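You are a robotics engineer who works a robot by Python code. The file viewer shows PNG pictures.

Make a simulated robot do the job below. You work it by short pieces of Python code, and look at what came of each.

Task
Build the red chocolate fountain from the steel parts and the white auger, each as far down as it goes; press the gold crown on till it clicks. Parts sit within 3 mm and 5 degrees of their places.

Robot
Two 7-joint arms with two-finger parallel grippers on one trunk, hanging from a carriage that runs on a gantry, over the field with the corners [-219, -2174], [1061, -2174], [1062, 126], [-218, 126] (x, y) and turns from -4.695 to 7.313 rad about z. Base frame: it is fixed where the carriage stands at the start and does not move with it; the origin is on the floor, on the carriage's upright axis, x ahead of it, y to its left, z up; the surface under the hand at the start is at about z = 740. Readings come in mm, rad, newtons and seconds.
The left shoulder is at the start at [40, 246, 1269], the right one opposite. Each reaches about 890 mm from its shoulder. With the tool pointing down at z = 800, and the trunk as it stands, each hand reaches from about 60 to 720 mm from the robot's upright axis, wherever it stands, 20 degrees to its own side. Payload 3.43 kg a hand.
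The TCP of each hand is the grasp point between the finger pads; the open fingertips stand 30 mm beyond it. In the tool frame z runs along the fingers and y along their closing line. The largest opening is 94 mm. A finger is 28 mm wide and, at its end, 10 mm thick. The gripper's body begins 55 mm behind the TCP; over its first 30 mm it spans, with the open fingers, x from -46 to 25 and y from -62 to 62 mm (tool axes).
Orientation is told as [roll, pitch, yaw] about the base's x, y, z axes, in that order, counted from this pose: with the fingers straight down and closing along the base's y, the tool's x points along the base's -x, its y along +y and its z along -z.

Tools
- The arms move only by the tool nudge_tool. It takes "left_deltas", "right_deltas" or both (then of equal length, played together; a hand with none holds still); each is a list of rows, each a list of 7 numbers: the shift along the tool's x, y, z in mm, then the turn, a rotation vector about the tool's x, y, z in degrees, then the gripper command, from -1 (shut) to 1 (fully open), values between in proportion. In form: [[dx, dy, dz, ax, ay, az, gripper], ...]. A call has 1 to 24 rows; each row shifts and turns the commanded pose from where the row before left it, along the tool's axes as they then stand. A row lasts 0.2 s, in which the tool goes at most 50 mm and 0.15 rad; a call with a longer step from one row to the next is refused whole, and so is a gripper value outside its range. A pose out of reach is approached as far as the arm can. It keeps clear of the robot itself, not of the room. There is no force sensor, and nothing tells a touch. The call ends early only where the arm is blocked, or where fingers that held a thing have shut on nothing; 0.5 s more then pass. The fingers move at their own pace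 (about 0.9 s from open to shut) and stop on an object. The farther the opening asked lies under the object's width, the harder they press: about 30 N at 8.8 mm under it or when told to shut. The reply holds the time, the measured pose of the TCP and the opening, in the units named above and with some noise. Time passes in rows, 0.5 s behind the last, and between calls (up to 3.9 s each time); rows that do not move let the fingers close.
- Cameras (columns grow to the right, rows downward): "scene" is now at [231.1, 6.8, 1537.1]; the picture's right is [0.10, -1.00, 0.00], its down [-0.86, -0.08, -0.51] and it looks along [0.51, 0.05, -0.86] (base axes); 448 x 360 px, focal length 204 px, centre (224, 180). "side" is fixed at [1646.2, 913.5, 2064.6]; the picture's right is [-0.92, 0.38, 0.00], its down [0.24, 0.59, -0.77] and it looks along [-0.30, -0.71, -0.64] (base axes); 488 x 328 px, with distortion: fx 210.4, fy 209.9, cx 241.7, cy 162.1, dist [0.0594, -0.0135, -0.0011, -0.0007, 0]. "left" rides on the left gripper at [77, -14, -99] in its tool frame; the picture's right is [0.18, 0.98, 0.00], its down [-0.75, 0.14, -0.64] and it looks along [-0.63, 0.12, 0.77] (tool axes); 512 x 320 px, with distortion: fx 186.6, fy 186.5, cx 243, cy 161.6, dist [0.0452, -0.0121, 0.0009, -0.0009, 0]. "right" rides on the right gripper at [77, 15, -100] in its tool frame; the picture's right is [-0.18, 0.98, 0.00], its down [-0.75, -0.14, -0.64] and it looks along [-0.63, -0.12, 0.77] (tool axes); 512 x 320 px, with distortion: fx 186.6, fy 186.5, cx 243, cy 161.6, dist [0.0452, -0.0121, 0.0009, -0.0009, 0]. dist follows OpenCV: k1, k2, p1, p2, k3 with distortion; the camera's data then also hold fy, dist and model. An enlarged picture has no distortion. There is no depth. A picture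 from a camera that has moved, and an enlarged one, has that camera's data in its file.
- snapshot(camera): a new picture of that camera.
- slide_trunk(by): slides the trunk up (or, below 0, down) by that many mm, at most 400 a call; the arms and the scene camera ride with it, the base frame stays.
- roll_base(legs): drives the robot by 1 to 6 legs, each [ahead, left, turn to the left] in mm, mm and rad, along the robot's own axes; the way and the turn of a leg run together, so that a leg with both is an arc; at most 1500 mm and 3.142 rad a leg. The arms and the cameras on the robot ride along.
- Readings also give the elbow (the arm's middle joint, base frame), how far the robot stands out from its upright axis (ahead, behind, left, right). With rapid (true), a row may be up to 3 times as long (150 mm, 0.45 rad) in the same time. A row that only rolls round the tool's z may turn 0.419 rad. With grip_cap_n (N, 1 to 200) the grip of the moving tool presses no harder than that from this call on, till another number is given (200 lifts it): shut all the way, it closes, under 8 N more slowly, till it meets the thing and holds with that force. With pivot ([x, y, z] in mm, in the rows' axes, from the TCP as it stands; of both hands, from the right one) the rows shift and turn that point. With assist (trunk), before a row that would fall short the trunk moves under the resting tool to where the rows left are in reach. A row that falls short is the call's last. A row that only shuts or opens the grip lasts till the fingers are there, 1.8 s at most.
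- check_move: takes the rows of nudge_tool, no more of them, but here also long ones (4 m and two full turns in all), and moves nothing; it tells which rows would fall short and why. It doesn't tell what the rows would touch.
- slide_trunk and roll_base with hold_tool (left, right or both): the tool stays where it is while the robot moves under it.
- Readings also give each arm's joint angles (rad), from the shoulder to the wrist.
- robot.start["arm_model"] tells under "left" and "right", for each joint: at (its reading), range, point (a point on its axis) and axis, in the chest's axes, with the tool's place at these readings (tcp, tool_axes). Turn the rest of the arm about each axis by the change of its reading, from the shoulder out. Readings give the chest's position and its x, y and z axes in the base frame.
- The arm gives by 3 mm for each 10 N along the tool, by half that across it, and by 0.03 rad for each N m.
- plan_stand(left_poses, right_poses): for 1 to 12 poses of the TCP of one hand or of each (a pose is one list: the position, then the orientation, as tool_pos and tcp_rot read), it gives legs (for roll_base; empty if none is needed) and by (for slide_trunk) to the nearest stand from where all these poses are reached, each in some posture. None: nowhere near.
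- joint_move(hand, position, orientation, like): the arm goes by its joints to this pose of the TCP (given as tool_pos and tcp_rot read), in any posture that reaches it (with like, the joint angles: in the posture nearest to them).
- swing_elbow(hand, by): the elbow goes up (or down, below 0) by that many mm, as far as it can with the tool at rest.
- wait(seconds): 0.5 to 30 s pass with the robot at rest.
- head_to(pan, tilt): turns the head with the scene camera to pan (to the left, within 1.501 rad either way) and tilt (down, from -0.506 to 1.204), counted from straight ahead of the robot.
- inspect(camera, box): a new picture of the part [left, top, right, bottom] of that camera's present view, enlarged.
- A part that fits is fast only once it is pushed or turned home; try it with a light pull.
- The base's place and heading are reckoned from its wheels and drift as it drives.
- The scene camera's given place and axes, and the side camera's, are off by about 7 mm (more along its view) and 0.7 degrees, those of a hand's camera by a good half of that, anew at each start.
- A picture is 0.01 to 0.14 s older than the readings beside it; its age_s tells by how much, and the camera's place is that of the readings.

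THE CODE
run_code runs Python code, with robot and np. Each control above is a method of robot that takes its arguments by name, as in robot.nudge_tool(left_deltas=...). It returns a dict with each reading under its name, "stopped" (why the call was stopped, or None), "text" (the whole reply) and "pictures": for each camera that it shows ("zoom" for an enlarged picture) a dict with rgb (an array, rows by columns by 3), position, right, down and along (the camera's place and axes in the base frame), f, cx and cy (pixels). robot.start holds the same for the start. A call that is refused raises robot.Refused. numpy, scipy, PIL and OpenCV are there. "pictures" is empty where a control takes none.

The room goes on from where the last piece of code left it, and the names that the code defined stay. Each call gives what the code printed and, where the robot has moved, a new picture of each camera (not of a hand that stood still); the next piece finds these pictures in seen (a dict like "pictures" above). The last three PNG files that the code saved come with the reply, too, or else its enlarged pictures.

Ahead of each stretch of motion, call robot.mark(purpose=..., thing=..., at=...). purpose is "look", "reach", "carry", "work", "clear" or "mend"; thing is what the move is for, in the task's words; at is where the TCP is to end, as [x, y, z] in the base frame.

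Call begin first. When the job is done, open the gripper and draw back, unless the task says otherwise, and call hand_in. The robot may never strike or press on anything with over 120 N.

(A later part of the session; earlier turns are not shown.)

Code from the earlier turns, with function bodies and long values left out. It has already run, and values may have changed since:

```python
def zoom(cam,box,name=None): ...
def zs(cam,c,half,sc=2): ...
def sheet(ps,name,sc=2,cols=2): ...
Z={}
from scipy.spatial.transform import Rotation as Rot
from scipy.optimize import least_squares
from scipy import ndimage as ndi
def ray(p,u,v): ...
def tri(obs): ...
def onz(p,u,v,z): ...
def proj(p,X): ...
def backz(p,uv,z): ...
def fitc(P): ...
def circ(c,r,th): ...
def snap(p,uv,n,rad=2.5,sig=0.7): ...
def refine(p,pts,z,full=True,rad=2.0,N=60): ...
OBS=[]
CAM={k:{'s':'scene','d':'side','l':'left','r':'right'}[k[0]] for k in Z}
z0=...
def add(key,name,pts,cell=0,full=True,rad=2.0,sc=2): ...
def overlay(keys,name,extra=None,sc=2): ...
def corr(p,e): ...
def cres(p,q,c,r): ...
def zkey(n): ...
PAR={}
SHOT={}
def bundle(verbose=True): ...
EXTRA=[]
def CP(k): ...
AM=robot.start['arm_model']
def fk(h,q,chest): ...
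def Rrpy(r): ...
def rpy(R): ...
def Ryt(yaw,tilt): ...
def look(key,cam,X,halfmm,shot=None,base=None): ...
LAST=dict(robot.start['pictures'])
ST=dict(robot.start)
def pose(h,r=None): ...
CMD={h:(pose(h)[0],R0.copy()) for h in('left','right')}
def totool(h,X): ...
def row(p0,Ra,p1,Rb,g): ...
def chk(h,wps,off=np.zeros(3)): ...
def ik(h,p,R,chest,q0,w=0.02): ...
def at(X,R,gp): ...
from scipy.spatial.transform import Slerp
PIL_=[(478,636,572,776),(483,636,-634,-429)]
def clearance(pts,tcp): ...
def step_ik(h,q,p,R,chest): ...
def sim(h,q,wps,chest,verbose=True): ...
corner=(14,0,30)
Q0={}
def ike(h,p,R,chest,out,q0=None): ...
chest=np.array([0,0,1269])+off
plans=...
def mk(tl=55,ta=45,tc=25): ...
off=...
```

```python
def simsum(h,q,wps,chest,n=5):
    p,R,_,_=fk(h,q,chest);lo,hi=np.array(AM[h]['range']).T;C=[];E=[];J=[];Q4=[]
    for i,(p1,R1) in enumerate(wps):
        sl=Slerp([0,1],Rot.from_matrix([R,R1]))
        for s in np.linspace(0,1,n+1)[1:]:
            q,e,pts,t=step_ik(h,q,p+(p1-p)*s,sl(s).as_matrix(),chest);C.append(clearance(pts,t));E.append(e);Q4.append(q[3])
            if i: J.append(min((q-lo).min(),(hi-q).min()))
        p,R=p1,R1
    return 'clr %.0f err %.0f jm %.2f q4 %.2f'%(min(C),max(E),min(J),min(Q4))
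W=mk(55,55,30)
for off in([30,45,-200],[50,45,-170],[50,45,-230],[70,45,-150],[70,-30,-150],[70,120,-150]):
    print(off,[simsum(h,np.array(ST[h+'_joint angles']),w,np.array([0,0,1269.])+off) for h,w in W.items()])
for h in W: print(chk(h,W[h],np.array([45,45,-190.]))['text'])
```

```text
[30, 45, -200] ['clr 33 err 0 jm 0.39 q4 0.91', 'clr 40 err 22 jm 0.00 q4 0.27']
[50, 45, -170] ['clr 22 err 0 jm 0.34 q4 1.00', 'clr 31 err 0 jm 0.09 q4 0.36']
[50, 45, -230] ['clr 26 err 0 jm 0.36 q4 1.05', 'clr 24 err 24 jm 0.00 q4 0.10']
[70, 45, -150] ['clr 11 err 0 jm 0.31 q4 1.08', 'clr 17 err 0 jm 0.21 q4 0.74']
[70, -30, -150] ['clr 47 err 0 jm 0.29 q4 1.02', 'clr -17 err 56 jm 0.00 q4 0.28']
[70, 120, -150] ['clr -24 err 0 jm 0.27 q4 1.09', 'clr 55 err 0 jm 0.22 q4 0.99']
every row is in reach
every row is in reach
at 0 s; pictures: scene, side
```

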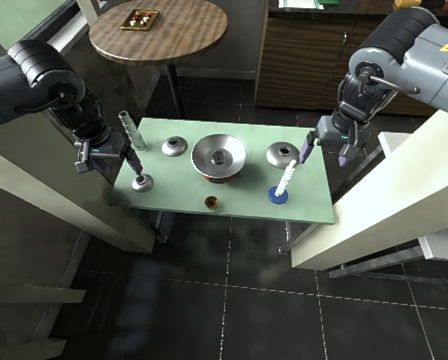

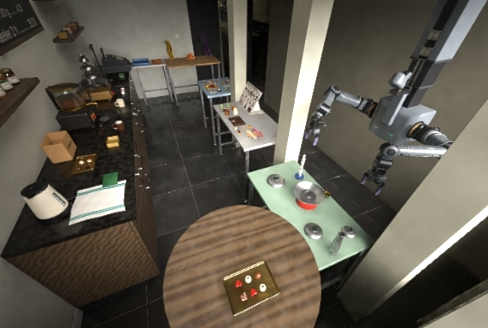

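```python
def dense(p0,Ra,wps):
    P=[np.array(p0,float)]+[np.array(w[0],float) for w in wps];Rs=[Ra]+[w[1] for w in wps]
    V=[np.r_[p,Rot.from_matrix(Ra.T@R).as_rotvec()*330] for p,R in zip(P,Rs)]
    out=[V[0]]
    for i in range(1,len(V)-1):
        b=wps[i-1][2] if len(wps[i-1])>2 else 30
        a=V[i-1]-V[i];c=V[i+1]-V[i];la=np.linalg.norm(a);lc=np.linalg.norm(c)
        A=V[i]+a/la*min(b,la*0.5);C=V[i]+c/lc*min(b,lc*0.5)
        for s in np.linspace(0,1,12): out.append((1-s)**2*A+2*s*(1-s)*V[i]+s*s*C)
    out.append(V[-1]);out=np.array(out)
    d=np.diff(out,axis=0);L=np.r_[0,np.cumsum(np.maximum(np.linalg.norm(d[:,:3],axis=1),np.linalg.norm(d[:,3:],axis=1))+1e-9)]
    return out,L
def profile(n,ramp=2):
    w=np.array([min(1,(i+1)/(ramp+1),(n-i)/(ramp+1)) for i in range(n)]);return np.cumsum(w)/w.sum(),w.max()/w.sum()
def nrows(L,v):
    n=1
    while profile(n)[1]*L>v: n+=1
    return n
GRIP={'left':1.,'right':1.}
def gcmd(mm): return mm/47-1
def mkrows(h,wps,g,v,n=None):
    p,R=CMD[h];out,L=dense(p,R,wps);n=n or nrows(L[-1],v);s=profile(n)[0]*L[-1];Ra=R;rows=[];ps=[]
    for x in s:
        V=np.array([np.interp(x,L,out[:,j]) for j in range(6)]);p1=V[:3];R1=Ra@Rot.from_rotvec(V[3:]/330).as_matrix()
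        rows.append([float(a) for a in row(p,R,p1,R1,GRIP[h] if g is None else g)]);p,R=p1,R1;ps.append((p,R))
    return rows,ps
LOG=[]
def took(r,hs=('left','right')):
    ST.update(r);LAST.update({k:v for k,v in r['pictures'].items() if k!='zoom'});LOG.append(({k:v for k,v in r.items() if k!='pictures'},dict(CMD)))
    if r['stopped']: print('STOPPED',r['stopped']);print(r['text'])
    for h in hs:
        p,R=pose(h);q=np.array(ST[h+'_joint angles']);t,_,pts,_=fk(h,q,np.array(ST['chest position']))
        print(h,'pos',p,'err',p-CMD[h][0],'rot err',np.degrees(Rot.from_matrix(R@CMD[h][1].T).as_rotvec()),'open',ST[h+'_opening'],'\n   q',q,'elbow',np.array(ST[h+'_elbow']),'clr %.0f'%clearance(pts,t))
    print('t',ST['time'],'chest',ST['chest position'])
def go(left=None,right=None,gl=None,gr=None,v=40,**kw):
    W={h:(w,g) for h,w,g in(('left',left,gl),('right',right,gr)) if w is not None}
    n=max(len(mkrows(h,w,g,v)[0]) for h,(w,g) in W.items());assert n<=24,n
    M={h:mkrows(h,w,g,v,n) for h,(w,g) in W.items()}
    r=robot.nudge_tool(**{h+'_deltas':M[h][0] for h in M},**kw)
    for h in M: CMD[h]=M[h][1][-1];GRIP[h]=M[h][0][-1][6]
    took(r,list(M));return r
def grip(h,g,**kw):
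    r=robot.nudge_tool(**{h+'_deltas':[[0,0,0,0,0,0,float(g)]]},**kw);GRIP[h]=g;took(r,[h]);return r
W=mk(55,50,30)
W['left'][0]=at((790,465,950),Ryt(25,55),corner);W['left'][1]=at((854,495,912),Ryt(25,55),corner);W['left'][2]=at((840,440,1060),Ryt(18,55),corner)
W['left'][6]=at((800,320,900),Ryt(8,55),corner);W['left'][7]=at((872,326,765),Ryt(8,55),corner)
W['left'][12]=at((620,410,850),Ryt(22,55),corner);W['left'][13]=at((651,421,762),Ryt(22,55),corner)
W['right'][7]=at((800,-195,900),Ryt(-12,55),corner);W['right'][8]=at((868,-209,768),Ryt(-12,55),corner)
for h in W: print(h);sim(h,np.array(ST[h+'_joint angles']),W[h],np.array([60,50,1269.-150]))
```

```text
left
[775. 458. 979.] [ 1.93  0.82 -2.04  1.47 -0.89 -0.57  2.54] err 0 clr 41 jm 0.04 [ 340.  525. 1194.]
[839. 488. 941.] [ 1.8   0.68 -2.08  1.11 -0.69 -0.42  2.39] err 0 clr 37 jm 0.48 [ 377.  488. 1167.]
[ 824.  435. 1089.] [ 2.04  0.68 -1.99  1.21 -0.93 -0.32  2.35] err 0 clr 41 jm 0.50 [ 356.  487. 1235.]
[ 745.   97. 1089.] [ 2.03  0.48 -1.85  1.57 -0.76 -0.2   2.26] err 0 clr 62 jm 0.54 [ 386.  425. 1251.]
[ 745.   97. 1018.] [ 1.93  0.49 -1.91  1.61 -0.65 -0.31  2.23] err 0 clr 84 jm 0.66 [ 397.  429. 1219.]
[ 685.  129. 1069.] [ 2.06  0.65 -1.86  1.86 -0.79 -0.31  2.33] err 0 clr 72 jm 0.66 [ 359.  477. 1247.]
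[784. 318. 929.] [ 1.82  0.68 -2.03  1.54 -0.7  -0.58  2.43] err 0 clr 53 jm 0.53 [ 375.  489. 1176.]
[856. 324. 794.] [ 1.53  0.44 -2.12  1.01 -0.37 -0.43  2.29] err 0 clr 52 jm 0.44 [ 417.  416. 1089.]
[ 814.  253. 1129.] [ 2.1   0.58 -1.95  1.33 -0.78 -0.07  2.18] err 0 clr 62 jm 0.45 [ 364.  458. 1261.]
[ 745.   97. 1129.] [ 2.12  0.45 -1.87  1.53 -0.79 -0.12  2.29] err 0 clr 83 jm 0.62 [ 376.  418. 1276.]
[745.  97. 974.] [ 1.89  0.48 -1.99  1.62 -0.55 -0.35  2.22] err 0 clr 84 jm 0.58 [ 402.  426. 1206.]
[ 675.  132. 1029.] [ 2.04  0.66 -1.95  1.92 -0.7  -0.38  2.33] err 0 clr 69 jm 0.58 [ 359.  481. 1239.]
[605. 404. 879.] [ 1.91  1.02 -2.2   2.12 -0.98 -0.96  2.87] err 0 clr 68 jm 0.13 [ 293.  572. 1169.]
[636. 415. 791.] [ 1.77  0.93 -2.36  1.9  -0.51 -0.98  2.62] err 0 clr 65 jm 0.16 [ 321.  554. 1140.]
[ 745.   97. 1129.] [ 2.14  0.45 -1.9   1.53 -0.77 -0.11  2.31] err 0 clr 65 jm 0.25 [ 374.  416. 1282.]
right
[ 591. -181. 1030.] [ 2.14  1.   -1.89  2.25 -1.14 -0.45  2.67] err 0 clr 51 jm 0.05 [ 281. -464. 1224.]
[ 632. -176.  990.] [ 2.03  0.94 -1.93  2.11 -0.99 -0.52  2.55] err 0 clr 75 jm 0.28 [ 306. -452. 1208.]
[ 632. -176. 1040.] [ 2.12  0.93 -1.88  2.09 -1.09 -0.41  2.59] err 0 clr 75 jm 0.38 [ 299. -449. 1229.]
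[ 727.   -5. 1285.] [ 2.31  0.28 -1.73  1.16 -1.15  0.16  2.24] err 0 clr 79 jm 0.31 [ 349. -261. 1341.]
[ 747.   84. 1285.] [ 2.28  0.02 -1.77  0.84 -1.09  0.26  2.16] err 0 clr 139 jm 0.32 [ 362. -172. 1335.]
[ 747.   84. 1057.] [ 1.97  0.23 -1.82  1.38 -0.84 -0.18  2.32] err 0 clr 116 jm 0.39 [ 413. -245. 1242.]
[ 687.   49. 1090.] [ 2.06  0.4  -1.77  1.66 -0.95 -0.21  2.44] err 0 clr 81 jm 0.51 [ 389. -299. 1267.]
[ 784. -192.  929.] [ 1.82  0.59 -2.02  1.5  -0.81 -0.63  2.58] err 0 clr 34 jm 0.42 [ 392. -360. 1178.]
[ 852. -206.  797.] [ 1.54  0.38 -2.13  1.01 -0.46 -0.49  2.41] err 0 clr 34 jm 0.44 [ 423. -298. 1093.]
[ 745.   83. 1129.] [ 2.08  0.25 -1.81  1.39 -0.84 -0.16  2.35] err 0 clr 53 jm 0.45 [ 397. -252. 1276.]
[745.  83. 929.] [ 1.79  0.26 -1.99  1.48 -0.53 -0.43  2.28] err 0 clr 100 jm 0.57 [ 429. -256. 1180.]
[645.  23. 989.] [ 1.97  0.53 -1.94  1.96 -0.73 -0.53  2.46] err 0 clr 49 jm 0.55 [ 387. -342. 1229.]
[558.  88. 913.] [ 1.94  0.27 -1.9   1.89 -0.96 -0.18  2.58] err 0 clr 52 jm 0.43 [ 416. -258. 1230.]
[573.  99. 783.] [ 1.7   0.18 -2.06  1.72 -0.76 -0.35  2.43] err 0 clr 105 jm 0.43 [ 437. -230. 1149.]
[588.  99. 983.] [ 2.03  0.24 -1.83  1.75 -1.02 -0.01  2.53] err 0 clr 115 jm 0.44 [ 405. -249. 1261.]
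[ 757.   89. 1113.] [ 2.11 -0.14 -2.02  0.7  -1.12  0.51  2.15] err 0 clr 120 jm 0.26 [ 392. -120. 1276.]
[ 757.   89. 1048.] [ 2.02 -0.06 -1.97  0.88 -1.05  0.34  2.22] err 0 clr 211 jm 0.27 [ 409. -148. 1254.]
at 0 s; pictures: none, as the robot has not moved
```

```python
L1=at((660,385,1015),Ryt(20,55),corner);R1=at((592,-185,1020),Ryt(5,50),corner)
robot.mark(purpose='reach',thing='steel tower tube',at=[839,488,941])
r=go(left=[L1],right=[R1])
for h,w in(('left',L1),('right',R1)): sim(h,np.array(robot.start[h+'_joint angles']),[w],np.array([0,0,1269.]))
print(r['text'],r['pictures'].keys())
```

```text
left pos [ 645.9  380.4 1042.4] err [ 1.45  1.06 -1.28] rot err [ 0.12 -0.14 -0.02] open 94.0 
   q [ 1.85  0.96 -2.12  1.77 -0.73 -0.76  2.52] elbow [ 253.4  508.9 1310.3] clr 126
right pos [ 577.1 -187.1 1050.4] err [-0.97 -0.88  0.39] rot err [ 0.21  0.17 -0.1 ] open 93.8 
   q [ 1.88  0.79 -2.05  2.06 -0.81 -0.7   2.56] elbow [ 288.4 -467.2 1331.1] clr 92
t 2.9 chest [-0.5, -1.0, 1268.8]
[ 644.  379. 1044.] [ 1.83  0.97 -2.08  1.78 -0.74 -0.77  2.51] err 0 clr 125 jm 0.06 [ 250.  511. 1308.]
[ 578. -186. 1050.] [ 1.86  0.8  -2.03  2.05 -0.81 -0.71  2.55] err 0 clr 71 jm 0.06 [ 290. -469. 1328.]
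time: 2.9
left_tool_pos: [645.9, 380.4, 1042.4]
left_tcp_rot: [0.002, -0.963, 0.347]
left_opening: 94.0
left_joint angles: [1.847, 0.965, -2.115, 1.775, -0.73, -0.757, 2.517]
left_elbow: [253.4, 508.9, 1310.3]
right_tool_pos: [577.1, -187.1, 1050.4]
right_tcp_rot: [0.006, -0.87, 0.081]
right_opening: 93.8
right_joint angles: [1.878, 0.794, -2.053, 2.058, -0.806, -0.703, 2.56]
right_elbow: [288.4, -467.2, 1331.1]
left joints allow a turn about the tool's z of: [5.76, -0.698]
right joints allow a turn about the tool's z of: [0.524, -5.76]
trunk travel left (down, up): [-502.0, 279.0]
robot x, y, heading: [-1.5, -1.8, 0.002]
stands out: [696.0, 94.0, 591.0, 546.0]
chest position: [-0.5, -1.0, 1268.8]
chest axes: [[1.0, 0.0, 0.0], [0.0, 1.0, -0.0001], [0.0, 0.0001, 1.0]]
head pan, tilt: [0.096, 1.037] dict_keys([])
at 3 s; pictures: scene, right, left, side
```

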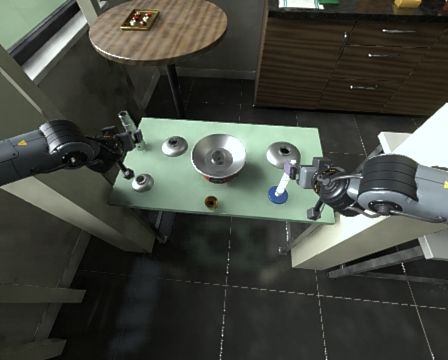

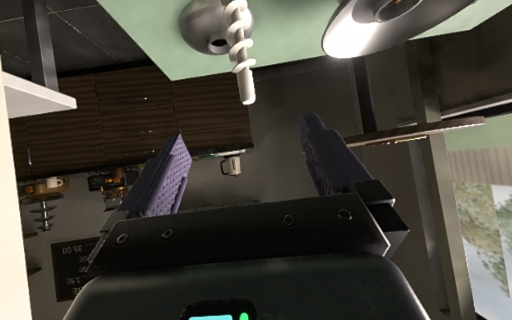

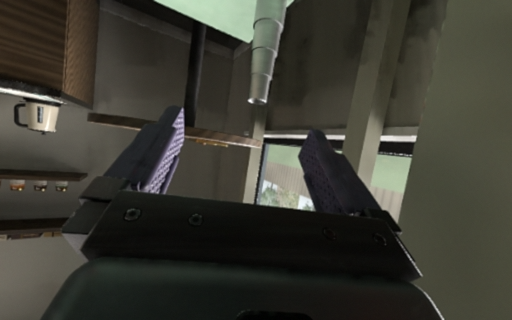

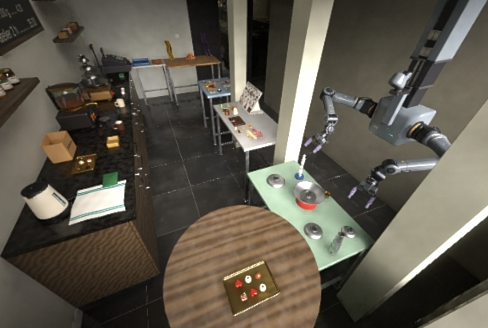

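```python
LAST.update(seen)
NEAR={'T.s1','T.s2','T.s3','T.bot','G.bot','M.bot','S.bot','C.bot'}
def model(n): return np.r_[PAR['xy.'+n.split('.')[0]],PAR[zkey(n)]],PAR['r.'+n][0]
def arc(p,c,near,N=60):
    if near:
        a=np.arctan2(*(p['position']-c)[[1,0]]);return a+np.linspace(-1.35,1.35,N//2)
    return np.linspace(0,2*np.pi,N,endpoint=False)
def coarse(p,uv,n,S):
    im=p['rgb'].astype(float);gx=ndi.gaussian_filter(im,(1,1,0),order=(0,1,0));gy=ndi.gaussian_filter(im,(1,1,0),order=(1,0,0));H,W=im.shape[:2]
    d=np.array([(a,b) for a in range(-S,S+1) for b in range(-S,S+1)])
    P=np.floor(uv[None]+d[:,None]).astype(int);ok=(P[...,0]>=0)&(P[...,0]<W)&(P[...,1]>=0)&(P[...,1]<H);x=P[...,0].clip(0,W-1);y=P[...,1].clip(0,H-1)
    g=np.linalg.norm(gx[y,x]*n[None,:,0,None]+gy[y,x]*n[None,:,1,None],axis=-1)
    return d[(np.sqrt(g)*ok).sum(1).argmax()]
def uvn(p,c,r,th):
    uv=proj(p,circ(c,r,th));t=proj(p,circ(c,r,th+1e-3))-uv;t/=np.linalg.norm(t,axis=1)[:,None];return uv,np.c_[t[:,1],-t[:,0]]
def auto(key,names,S=20,rad=2.0):
    p=CP(key);H,W=p['rgb'].shape[:2];U={n:uvn(p,*model(n),arc(p,model(n)[0],n in NEAR)) for n in names}
    d=coarse(p,np.vstack([U[n][0] for n in names]),np.vstack([U[n][1] for n in names]),S)
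    for n in names:
        uv,nn=U[n];uv=uv+d;uv=uv+coarse(p,uv,nn,2)
        for it in range(2):
            q,ok=snap(p,uv,nn,rad)
            if ok.sum()<8: break
            e=((q-uv)*nn).sum(1);A=np.c_[nn,((uv-uv.mean(0))*nn).sum(1)/50]
            s=least_squares(lambda s:(A@s-e)[ok],np.zeros(3),loss='cauchy',f_scale=0.4).x;ok&=abs(A@s-e)<0.8;uv=uv+nn*(A@s)[:,None]
        OBS[:]=[o for o in OBS if not(o[0]==key and o[1]==n)]
        if ok.sum()>=8: OBS.append((key,n,q[ok]))
    print(key,'shift',d)
look('l1_t','left',(854,495,860),120,'1');auto('l1_t',['T.top','T.s3','T.s2','T.s1'])
look('r1_a','right',(646,-175,965),45,'1');auto('r1_a',['A.top'])
look('r1_g','right',(868,-209,770),80,'1');auto('r1_g',['G.o','G.i'])
look('r1_b','right',(760,90,840),110,'1');auto('r1_b',['B.co','B.ci','B.rim'])
overlay(['l1_t','r1_a','r1_g','r1_b'],'a.png')
print(seen['left']['position'],Z['l1_t']['position'],seen['right']['position'],Z['r1_a']['position'],Z['r1_g']['position'],seen['scene']['position'])
r=robot.snapshot(camera='left');print(r['text'],r['pictures']['left']['position'])
for h in('left','right'):
    print(totool(h,seen[h]['position']),(robot.start['pictures'][h]['position']-pose(h,robot.start)[0])@pose(h,robot.start)[1])
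    print(1000*seen[h]['along']@pose(h)[1],1000*robot.start['pictures'][h]['along']@pose(h,robot.start)[1])
```

```text
l1_t shift [-3 -1]
r1_a shift [1 5]
r1_g shift [-1  6]
r1_b shift [-1  3]
[ 533.3  323.1 1036.1] [ 533.3  323.1 1036.1] [ 451.6 -184.  1056. ] [ 451.6 -184.  1056. ] [ 451.6 -184.  1056. ] [ 231.1    6.7 1536.2]
taken [ 533.3  323.1 1036.1]
[ 76.77 -15.39 -99.35] [ 77.68 -15.68 -98.81]
[-630.12  116.57  767.71] [-631.45  120.7   765.95]
[ 76.22  13.84 -98.95] [  76.7    12.8  -100.44]
[-632.99 -117.85  765.11] [-630.87 -117.63  766.99]
at 3 s; pictures: none, as the robot has not moved
```

```python
bundle()
overlay(['l1_t','r1_a','r1_g','r1_b'],'a.png',sc=1.5)
robot.mark(purpose='reach',thing='steel tower tube',at=[839,488,941])
r=robot.slide_trunk(by=-150,hold_tool='both');took(r)
r=robot.roll_base(legs=[[60,50,0]],hold_tool='right');took(r)
print(r['text'])
```

```text
big residuals [('d_mid', 'M.bot', 22, 0.87), ('l_tower', 'T.bot', 19, 0.74), ('l_base', 'G.o', 23, 1.92), ('l1_t', 'T.top', 54, 0.99)]
cam.left [-1.33  0.54  1.33  0.04 -0.14  0.12] +- [1.49 0.88 0.82 0.08 0.09 0.07]
cam.right [ 0.13 -0.86 -5.75  0.52 -0.04 -0.04] +- [1.6  0.93 0.93 0.08 0.08 0.07]
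cam.scene [-3.52  0.17  4.14  0.21 -0.38  0.13] +- [1.62 1.21 1.68 0.09 0.08 0.08]
cam.side [-3.8  -1.25  3.4  -0.14 -0.24 -0.11] +- [2.52 1.98 3.99 0.05 0.07 0.07]
r.A.top [6.16] +- [0.1]
r.B.ci [28.43] +- [0.1]
r.B.co [31.98] +- [0.11]
r.B.fl [61.96] +- [0.2]
r.B.rim [115.97] +- [0.34]
r.C.bot [22.42] +- [0.12]
r.C.i [24.96] +- [0.09]
r.C.o [28.06] +- [0.09]
r.G.bot [84.15] +- [0.4]
r.G.i [24.43] +- [0.13]
r.G.o [28.63] +- [0.13]
r.H.top [41.18] +- [0.19]
r.M.bot [66.01] +- [0.21]
r.M.i [21.35] +- [0.11]
r.M.o [25.38] +- [0.11]
r.S.bot [47.92] +- [0.18]
r.S.i [18.31] +- [0.09]
r.S.o [22.36] +- [0.1]
r.T.bot [26.52] +- [0.18]
r.T.s1 [26.96] +- [0.19]
r.T.s2 [23.88] +- [0.24]
r.T.s3 [20.89] +- [0.22]
r.T.top [17.95] +- [0.15]
xy.A [ 645.77 -175.01] +- [0.82 1.59]
xy.B [759.21  88.82] +- [0.86 1.41]
xy.C [574.78 100.78] +- [0.79 1.39]
xy.G [ 865.64 -209.99] +- [1.18 1.71]
xy.H [ 645.09 -174.89] +- [0.93 1.64]
xy.M [871.21 324.41] +- [1.03 1.52]
xy.S [651.27 420.16] +- [0.81 1.58]
xy.T [854.31 492.95] +- [1.03 1.7 ]
z.A.top [989.04] +- [0.86]
z.B.co [840.31] +- [1.11]
z.B.fl [818.29] +- [1.17]
z.B.rim [852.16] +- [1.12]
z.C.o [774.39] +- [1.23]
z.G.o [783.33] +- [1.28]
z.H.top [753.24] +- [1.42]
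z.M.o [779.84] +- [1.23]
z.S.o [777.13] +- [1.24]
z.T.s1 [819.72] +- [1.16]
z.T.s2 [863.66] +- [1.09]
z.T.s3 [905.59] +- [1.01]
z.T.top [949.11] +- [0.94]
z.table [742.1] +- [1.3]
left pos [ 646.4  380.2 1044.1] err [1.95 0.86 0.42] rot err [ 0.08 -0.04 -0.14] open 94.0 
   q [ 2.09  0.96 -1.97  1.78 -1.1  -0.57  2.61] elbow [ 232.3  507.7 1219.5] clr 129
right pos [ 575.8 -186.2 1051.5] err [-2.27  0.02  1.49] rot err [ 0.21  0.17 -0.1 ] open 93.8 
   q [ 2.15  0.79 -1.9   2.06 -1.11 -0.4   2.71] elbow [ 262.9 -467.9 1257.9] clr 118
t 5.6 chest [-1.2, 0.1, 1121.7]
left pos [ 704.9  429.4 1040.6] err [60.45 50.06 -3.08] rot err [ 0.08 -0.04 -0.2 ] open 94.0 
   q [ 2.09  0.96 -1.97  1.78 -1.1  -0.57  2.61] elbow [ 295.3  557.5 1213.9] clr 63
right pos [ 575.3 -189.  1051.2] err [-2.77 -2.78  1.19] rot err [ 0.21  0.17 -0.1 ] open 93.8 
   q [ 2.21  1.02 -1.88  2.29 -1.18 -0.39  2.7 ] elbow [ 265.3 -471.  1235.8] clr 115
t 7.8 chest [58.4, 49.4, 1120.7]
time: 7.8
left_tool_pos: [704.9, 429.4, 1040.6]
left_tcp_rot: [0.002, -0.961, 0.344]
left_opening: 94.0
left_joint angles: [2.087, 0.965, -1.972, 1.782, -1.096, -0.572, 2.608]
left_elbow: [295.3, 557.5, 1213.9]
right_tool_pos: [575.3, -189.0, 1051.2]
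right_tcp_rot: [0.006, -0.87, 0.081]
right_opening: 93.8
right_joint angles: [2.211, 1.025, -1.881, 2.285, -1.183, -0.391, 2.702]
right_elbow: [265.3, -471.0, 1235.8]
trunk travel left (down, up): [-354.0, 427.0]
robot x, y, heading: [55.9, 46.4, -0.006]
stands out: [695.0, 94.0, 588.0, 593.0]
chest position: [58.4, 49.4, 1120.7]
chest axes: [[1.0, -0.0017, -0.0003], [0.0017, 1.0, -0.0002], [0.0003, 0.0002, 1.0]]
head pan, tilt: [0.096, 1.037]
at 8 s; pictures: scene, left, side, a.png
```

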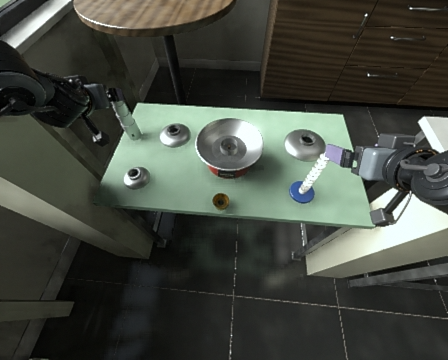

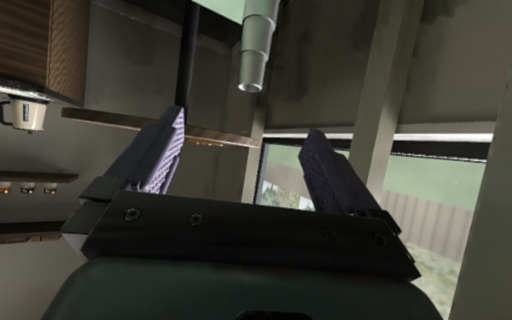

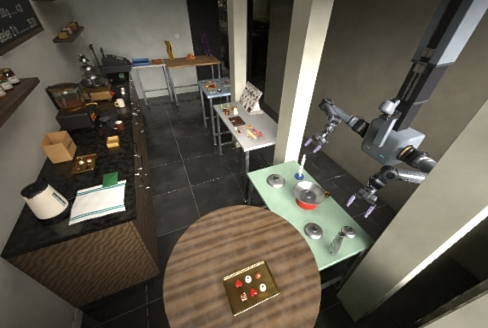

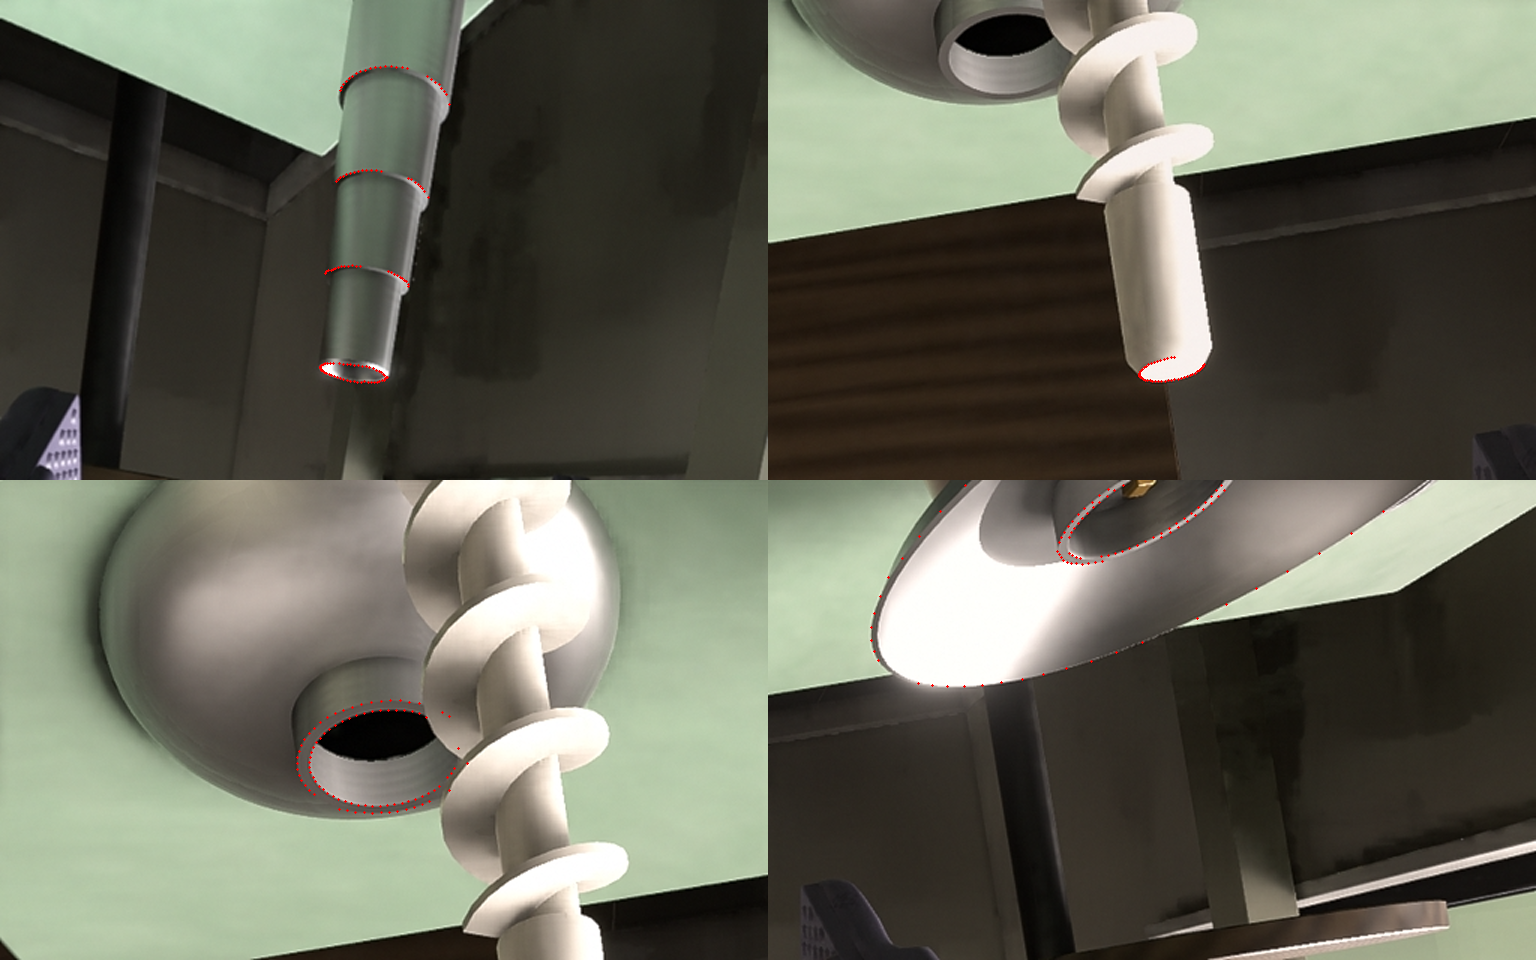

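```python
def fresh():
    for c in('scene','left','right','side'): LAST[c]=robot.snapshot(camera=c)['pictures'][c]
fresh()
def camR(p):
    U,_,Vt=np.linalg.svd(np.c_[p['right'],p['down'],p['along']]);return U@Vt
MOUNT={}
for h in('left','right'):
    U,_,Vt=np.linalg.svd(np.array(AM[h]['tool_axes']).T);Rt=U@Vt;p=robot.start['pictures'][h];Rc=Rt.T@camR(p)
    offs=[(camR(pp)@Rc.T).T@(pp['position']-np.array(rr[h+'_tool_pos'])) for pp,rr in((p,robot.start),(Z['l1_t' if h=='left' else 'r1_a'],LOG[0][0]),(LAST[h],ST))]
    print(offs,Rt.T@(p['position']-np.array(AM[h]['tcp'])-[0,0,1269]))
    MOUNT[h]=(Rt.T@(p['position']-np.array(AM[h]['tcp'])-[0,0,1269]),Rc)
def cpose(h,p=None):
    p=p or LAST[h];R=camR(p)@MOUNT[h][1].T;return p['position']-R@MOUNT[h][0],R
for h in MOUNT: print(cpose(h)[0],rpy(cpose(h)[1])*1000,pose(h)[0],ST[h+'_tcp_rot'])
print(LAST['scene']['position'],LAST['scene']['right']*1000)
for k,o,names,hm in[('s2_b','B.co',['B.co','B.ci','B.fl','B.rim'],110),('s2_m','M.o',['M.o','M.i','M.bot'],70),('s2_s','S.o',['S.o','S.i','S.bot'],65),('s2_g','G.o',['G.o','G.i'],60),('s2_c','C.o',['C.o','C.i','C.bot'],55),('s2_h','H.top',['H.top'],55),('s2_t','T.s1',['T.s1','T.s2','T.bot'],100)]:
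    look(k,'scene',model(o)[0],hm,'2');auto(k,names)
look('l2_t','left',(854,495,890),80,'2');auto('l2_t',['T.top','T.s3','T.s2','T.s1'])
look('r2_a','right',(646,-175,965),45,'2');auto('r2_a',['A.top'])
look('r2_g','right',(868,-209,770),80,'2');auto('r2_g',['G.o','G.i'])
look('r2_b','right',(760,90,840),110,'2');auto('r2_b',['B.co','B.ci','B.rim'])
overlay(['s2_b','s2_m','s2_s','s2_g','s2_t','l2_t'],'b.png',sc=1.25)
FZ={}
for h,cs in(('left',[(172,128),(314,150)]),('right',[(176,152),(314,135)])):
    for i,c in enumerate(cs): FZ[h,i]=zs(h,c,56)
sheet([FZ['left',0],FZ['left',1],FZ['right',0],FZ['right',1]],'a.png',sc=1.75)
```

```text
[array([ 77.61, -15.48, -98.89]), array([ 76.87, -15.72, -99.23]), array([ 74.82, -15.34, -99.66])] [ 78.41 -15.98 -98.99]
[array([  76.66,   12.86, -100.46]), array([ 75.91,  13.86, -99.18]), array([ 77.07,  15.04, -97.83])] [  76.66   13.26 -100.06]
[ 706.11  430.51 1043.92] [   2.63 -960.3   343.27] [ 704.9  429.4 1040.6] [0.002, -0.961, 0.344]
[ 576.59 -187.09 1049.47] [   6.82 -871.17   79.81] [ 575.3 -189.  1051.2] [0.006, -0.87, 0.081]
[ 290.5   55.7 1389.3] [  93.7 -995.6    0.2]
s2_b shift [ 0 -1]
s2_m shift [ 0 -1]
s2_s shift [ 0 -1]
s2_g shift [ 1 -2]
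s2_c shift [ 0 -1]
s2_h shift [ 1 -2]
s2_t shift [ 0 -1]
l2_t shift [2 1]
r2_a shift [ 3 -6]
r2_g shift [ 1 -4]
r2_b shift [ 2 -3]
at 8 s; pictures: b.png, a.png
```

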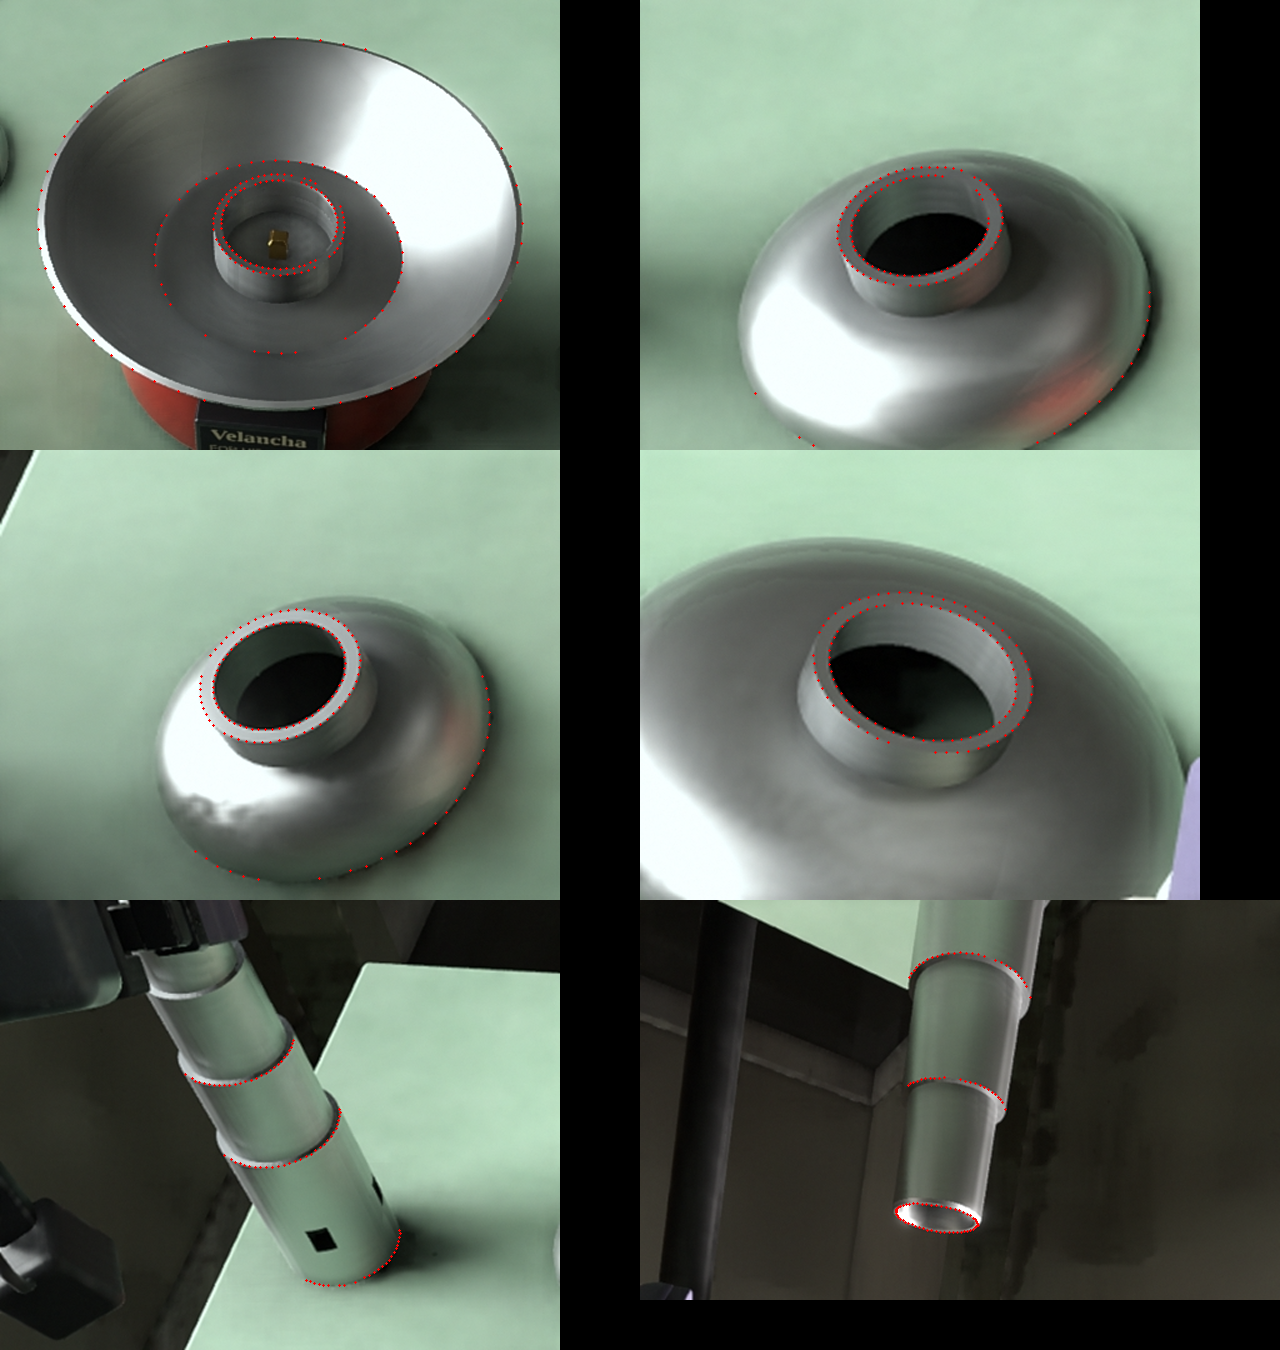

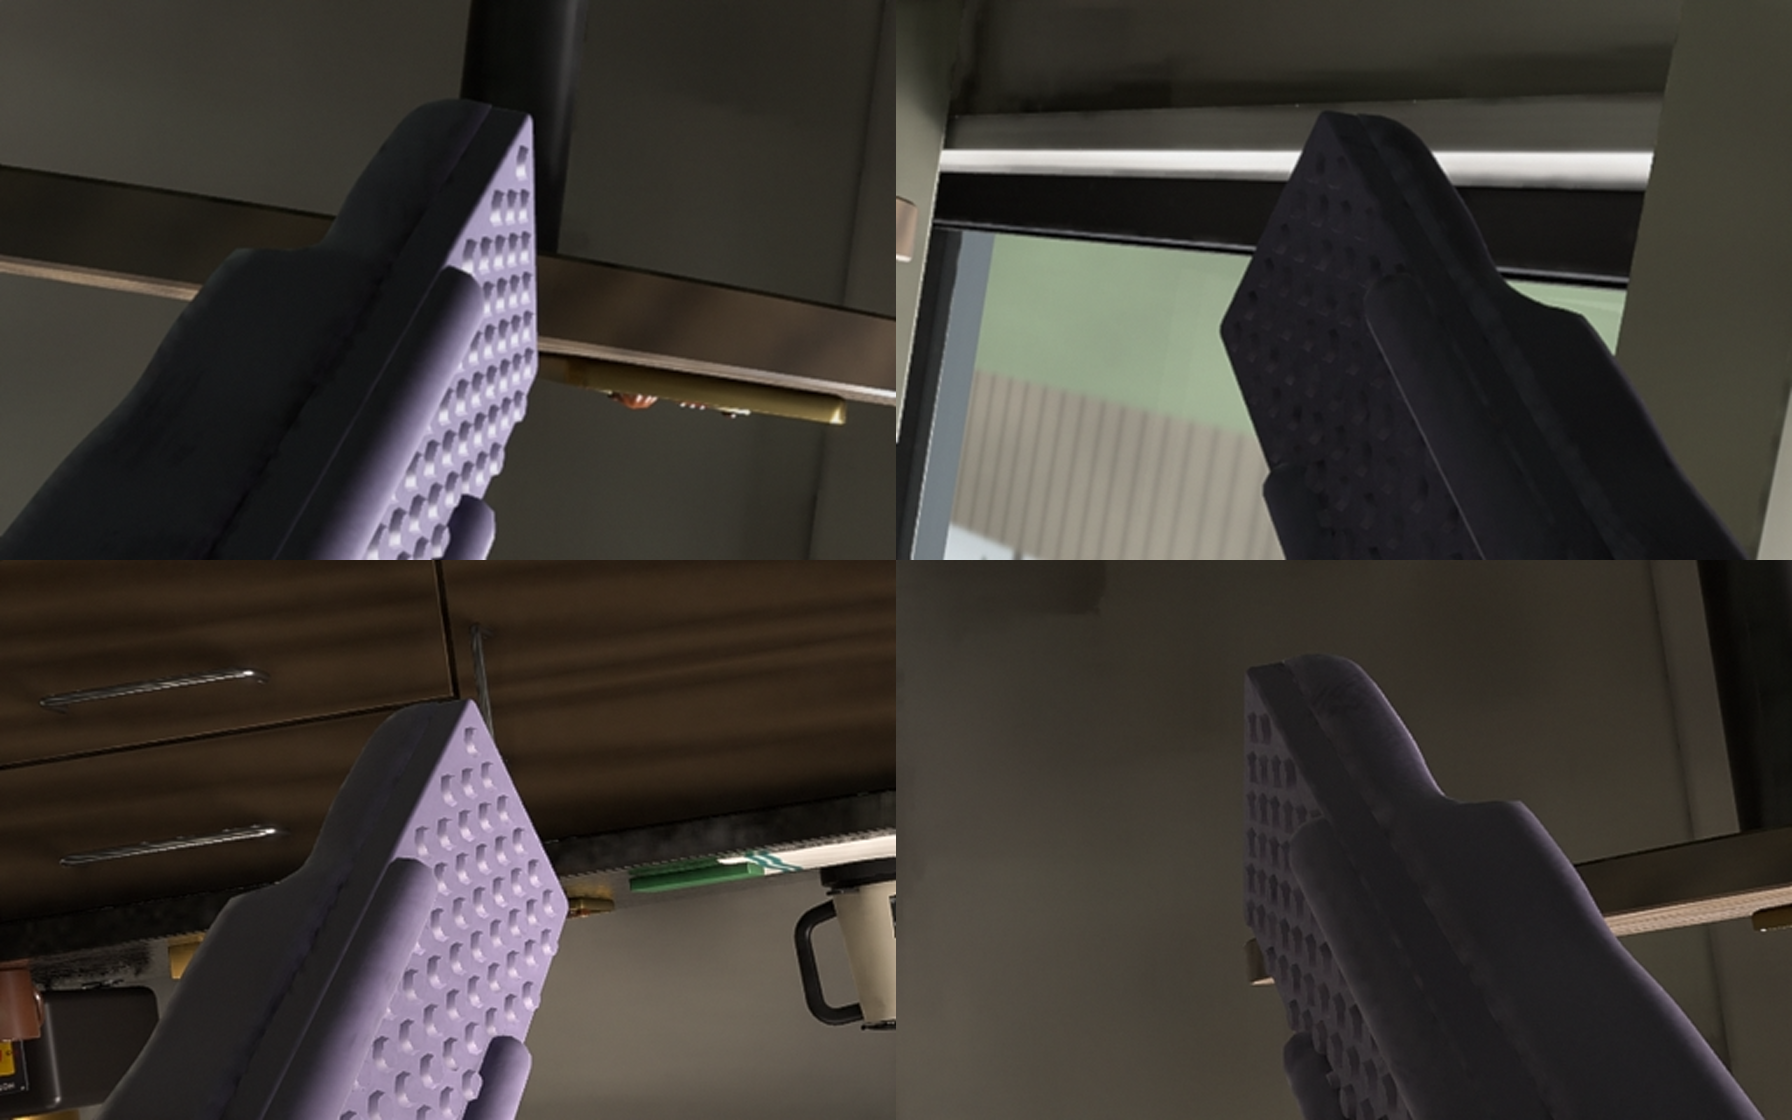

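```python
MOUNT['left']=(np.array([76.6,-14.7,-99.4]),MOUNT['left'][1]);MOUNT['right']=(np.array([76.6,14.4,-99.4]),MOUNT['right'][1])
def toolcam(h,p,e):
    q=dict(p);t,R=MOUNT[h];q.update(position=t,right=R[:,0],down=R[:,1],along=R[:,2]);return corr(q,e)
FP={('left',0):[(531,113),(538,368)],('left',1):[(1323-896,110),(1219-896,329)],('right',0):[(471,698-560),(569,908-560)],('right',1):[(1247-896,667-560),(1243-896,915-560)]}
PAR['fing']=np.array([14,48,30.]);PAR['base']=np.zeros(3)
def fing(P):
    a,b,c=P['fing'];R=[(P['fing']-[14,48,30])/[.3,.7,.4]]
    for (h,i),uv in FP.items():
        s=2*i-1;R.append((proj(toolcam(h,FZ[h,i],P['cam.'+h]),np.array([(a,s*b,c),(-a,s*b,c)]))-np.array(uv)/1.75).ravel()/2.0)
    return np.concatenate(R)
EXTRA[:]=[fing,lambda P:P['base']/[2,2,.15]]
def shifted(p,b):
    R=Rot.from_euler('z',b[2],degrees=True).as_matrix();q=dict(p)
    q.update(position=R@p['position']+[b[0],b[1],0],right=R@p['right'],down=R@p['down'],along=R@p['along']);return q
def CPP(k,P):
    s=SHOT.get(k,CAM[k]+'0');q=corr(Z[k],P['cam.'+CAM[k]]+P.get('shot.'+s,np.zeros(6)))
    return shifted(q,P['base']) if s[len(CAM[k]):] in('0','1') else q
def CP(k): return CPP(k,PAR)
def bundle(verbose=True,sn=1.0):
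    pri={}
    for k,n,q in OBS:
        o=n.split('.')[0];cam=CAM[k]
        if 'r.'+n not in PAR or 'xy.'+o not in PAR:
            x,y,r=fitc(backz(CP(k),q,z0[n]));PAR.setdefault('xy.'+o,np.array([x,y]));PAR.setdefault('r.'+n,np.array([r]));PAR.setdefault(zkey(n),np.array([float(z0[n])]))
        pri['cam.'+cam]=np.array([4,4,6,.45,.45,.45])*(0.6 if cam in('left','right') else 1)
        sk='shot.'+SHOT.get(k,cam+'0');PAR.setdefault(sk,np.zeros(6));pri[sk]=np.array([.5,.5,.5,.06,.06,.06])*(0.01 if cam=='side' else sn)
    keys=list(PAR);idx=np.cumsum([0]+[len(PAR[k]) for k in keys])
    def un(x): return {k:x[idx[i]:idx[i+1]] for i,k in enumerate(keys)}
    def f(x,parts=False):
        P=un(x);R=[];C={}
        for k,n,q in OBS:
            if k not in C: C[k]=CPP(k,P)
            r=cres(C[k],q,np.r_[P['xy.'+n.split('.')[0]],P[zkey(n)]],P['r.'+n][0])
            R.append(r if parts else r/0.7*np.sqrt(6/max(len(q),20)))
        if parts: return R
        for k in pri: R.append(P[k]/pri[k])
        R.append((P['z.table']-740)/4)
        for g in EXTRA: R.append(np.atleast_1d(g(P)))
        return np.concatenate(R)
    s=least_squares(f,np.concatenate([PAR[k] for k in keys]),x_scale='jac',loss='soft_l1',max_nfev=12)
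    PAR.update(un(s.x));sd=un(np.sqrt(np.diag(np.linalg.pinv(s.jac.T@s.jac))))
    if verbose:
        print('big residuals',[(k,n,len(q),round(float(np.sqrt((r**2).mean())),2)) for (k,n,q),r in zip(OBS,f(s.x,True)) if np.sqrt((r**2).mean())>0.7])
        for k in sorted(keys):
            if not k.startswith('r.'): print(k,PAR[k],'+-',sd[k] if len(sd[k])<4 else '')
OBS[:]=[o for o in OBS if (o[0],o[1]) not in[('l_base','G.o'),('l1_t','T.top'),('l2_t','T.top')]]
bundle();print(fing(PAR))
look('s2_peg','scene',(759,89,826),25,'2');look('d_peg','side',(759,89,826),30)
sheet([Z['s2_peg'],Z['d_peg']],'a.png',sc=2)
```

```text
big residuals [('d_mid', 'M.bot', 22, 0.96), ('l_tower', 'T.bot', 19, 0.73)]
base [ 0.31  0.87 -0.  ] +- [0.58 0.67 0.05]
cam.left [-2.17 -1.1   1.75  0.08 -0.04  0.22] +- 
cam.right [ 1.32 -3.13 -4.94  0.52 -0.05 -0.02] +- 
cam.scene [-4.25  1.87  6.97  0.24 -0.42  0.18] +- 
cam.side [-2.96  2.17  7.92 -0.08 -0.18 -0.08] +- 
fing [13.85 47.98 29.62] +- [0.17 0.28 0.6 ]
shot.left0 [-0.24  0.48  0.53 -0.02 -0.03 -0.01] +- 
shot.left1 [ 0.54  0.22 -0.08 -0.01  0.04  0.01] +- 
shot.left2 [ 0.07 -0.08 -0.07  0.01  0.    0.  ] +- 
shot.right0 [ 0.22 -0.07  0.45 -0.01 -0.02  0.  ] +- 
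shot.right1 [-0.3  -0.02 -0.97  0.06  0.01  0.01] +- 
shot.right2 [-0.1   1.04  0.03 -0.05 -0.   -0.01] +- 
shot.scene0 [ 0.05  0.03 -0.03 -0.    0.02 -0.  ] +- 
shot.scene2 [-0.09 -0.    0.06  0.01 -0.02  0.01] +- 
shot.side0 [-0.  0.  0. -0. -0. -0.] +- 
xy.A [ 644.87 -172.88] +- [0.89 0.5 ]
xy.B [758.46  90.3 ] +- [0.89 0.48]
xy.C [574.42 102.35] +- [0.82 0.51]
xy.G [ 864.16 -207.76] +- [1.08 0.64]
xy.H [ 644.34 -172.62] +- [0.93 0.58]
xy.M [870.55 325.41] +- [1.03 0.63]
xy.S [651.2  421.13] +- [0.9 0.7]
xy.T [854.05 493.68] +- [1.08 0.78]
z.A.top [987.31] +- [0.57]
z.B.co [838.84] +- [0.7]
z.B.fl [816.8] +- [0.74]
z.B.rim [850.62] +- [0.71]
z.C.o [773.1] +- [0.75]
z.G.o [782.26] +- [0.85]
z.H.top [752.43] +- [0.91]
z.M.o [778.48] +- [0.76]
z.S.o [775.72] +- [0.77]
z.T.s1 [818.45] +- [0.75]
z.T.s2 [862.37] +- [0.71]
z.T.s3 [904.13] +- [0.63]
z.T.top [946.96] +- [0.66]
z.table [740.85] +- [0.79]
[-0.5  -0.04 -0.95  0.19 -0.9  -0.42  0.38  0.04 -0.61 -0.28  0.25  0.17 -0.27 -0.09 -0.42 -0.11  0.69  0.35 -0.88]
at 8 s; pictures: a.png
```

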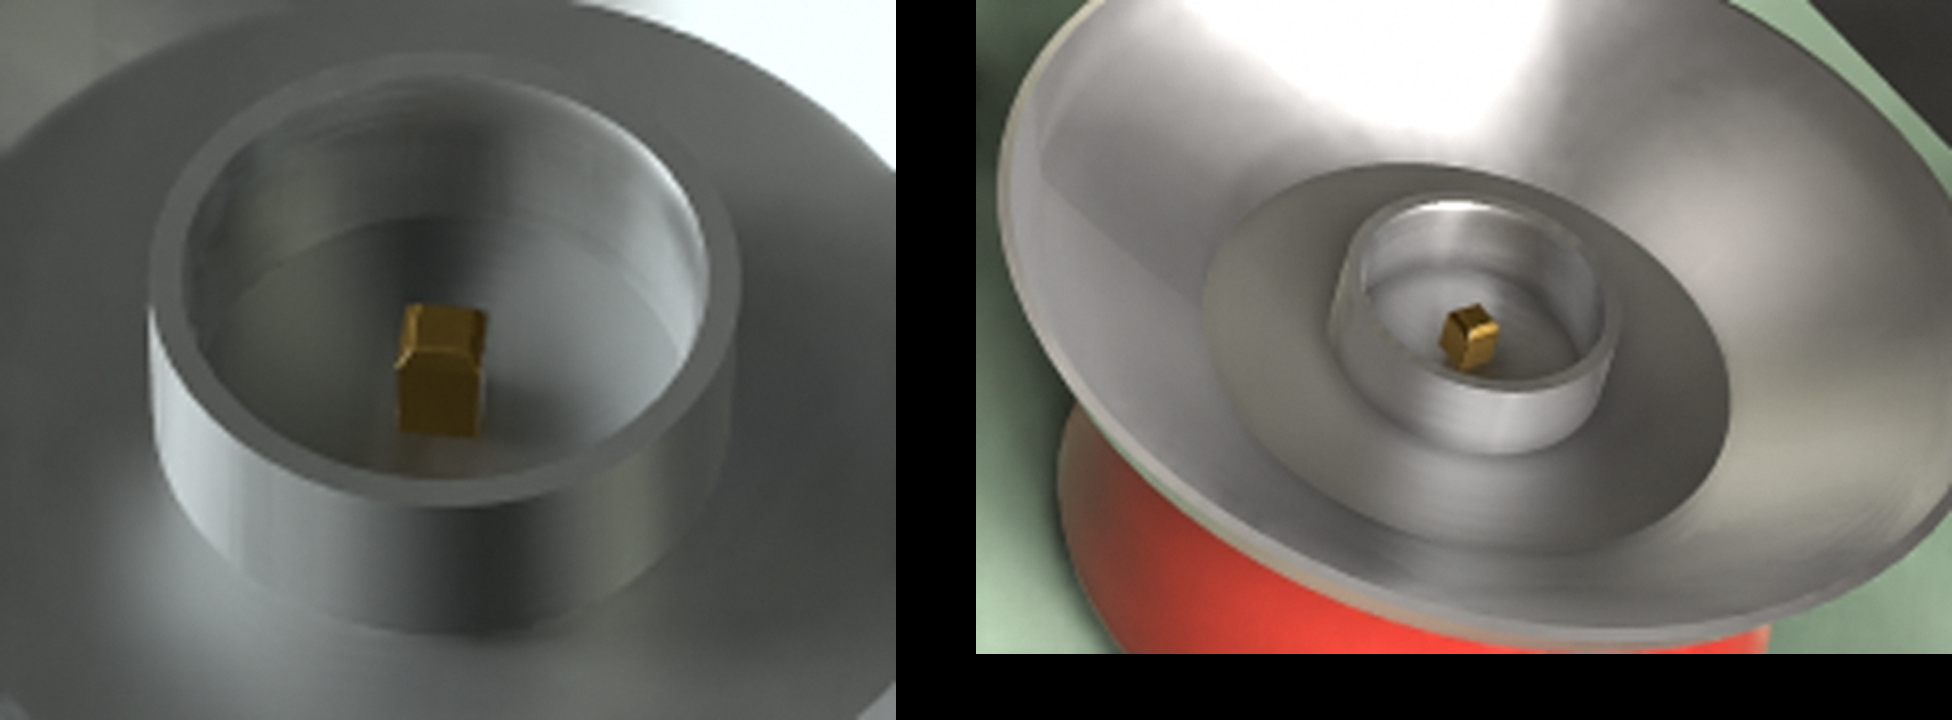

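```python
def oncyl(p,u,v,xy,r,far=False):
    o,d=ray(p,u,v);a=d[:2]@d[:2];b=(o[:2]-xy)@d[:2];c=(o[:2]-xy)@(o[:2]-xy)-r*r
    return o+d*(-b+(1 if far else -1)*np.sqrt(max(b*b-a*c,0)))/a
for uv,z in([[(399,432),(481,437)],816.8],[[(405,303),(487,307)],829],[[(398,366),(484,371)],828]):
    P=backz(CP('s2_peg'),np.array(uv)/2,z);d=P[0]-P[1];print(P.mean(0),np.linalg.norm(d),np.degrees(np.arctan2(d[1],d[0]))-90)
print('peg top',oncyl(CP('s2_peg'),444/2,329/2,PAR['xy.B'],0))
P=backz(CP('s_base'),(np.array([(1242,588),(1418,600)])-[896,0])/2,780);d=P[0]-P[1];print('label',np.degrees(np.arctan2(d[1],d[0]))-90)
for o,k,a,b in(('G','s_big',(495,393),(470,233)),('M','s_mid',(1310-896,394),(1330-896,238)),('S','s_small',(420,1131-720),(465,956-720))):
    print(o,PAR['z.'+o+'.o'],oncyl(CP(k),a[0]/2,a[1]/2,PAR['xy.'+o],PAR['r.'+o+'.o'][0])[2],oncyl(CP(k),b[0]/2,b[1]/2,PAR['xy.'+o],PAR['r.'+o+'.i'][0],True)[2])
print('stem bottom',oncyl(CP('r1_a'),(1145-768)/1.5,184/1.5,PAR['xy.A'],8))
for u,v in((1105,210),(1190,195),(1125,355),(1212,345),(1214,143),(1058,100)):
    X=oncyl(CP('r1_a'),(u-768)/1.5,v/1.5,PAR['xy.A'],0);print(X,np.linalg.norm(X[:2]-PAR['xy.A']))
for u,v in((908,1100),(996,1130),(900,1200),(982,1210),(913,1000),(1023,1030),(908,1075),(1008,1105),(922,910),(1043,915)):
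    X=oncyl(CP('l2_t'),(u-640)/1.25,(v-900)/1.25,PAR['xy.T'],0);print('T',X,np.linalg.norm(X[:2]-PAR['xy.T']))
CMD['left']=(cpose('left')[0],Ryt(19.9,55));CMD['right']=(cpose('right')[0],Ryt(4.9,50))
```

```text
[754.36  90.18 816.8 ] 9.075405096294562 0.5995685380339211
[762.51  90.36 829.  ] 8.987280344484706 1.4273945550086182
[754.38  90.23 828.  ] 9.389506960189747 0.770510603982359
peg top [758.46  90.26 829.76]
label 0.7230189898946122
G [782.26] 767.694093789444 765.8348984541669
M [778.48] 765.197409803138 762.4970179705027
S [775.72] 761.4296401988195 759.8847491706382
stem bottom [ 636.87 -173.06  956.27]
[ 644.9  -180.77  955.81] 7.8845459964050875
[ 644.19 -164.8   955.94] 8.105951218450985
[ 644.89 -181.02  983.27] 8.136365084016893
[ 644.2  -164.87  984.2 ] 8.04115660923824
[ 643.31 -159.11  947.54] 13.861247063450492
[ 644.53 -186.44  934.12] 13.567397085969759
T [860.65 477.1  904.97] 17.849746054682097
T [845.18 509.72 910.97] 18.325550098260393
T [859.86 479.43 943.21] 15.393427981671321
T [845.56 509.11 942.19] 17.610332706176514
T [861.72 473.7  867.93] 21.400991704693816
T [842.66 513.52 872.46] 22.87081310373094
T [861.07 475.78 895.73] 19.229753174896832
T [843.42 512.39 901.07] 21.516691109561993
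T [862.12 472.34 834.94] 22.818615207018116
T [842.15 514.25 829.59] 23.761448678916846
at 8 s; pictures: none, as the robot has not moved
```

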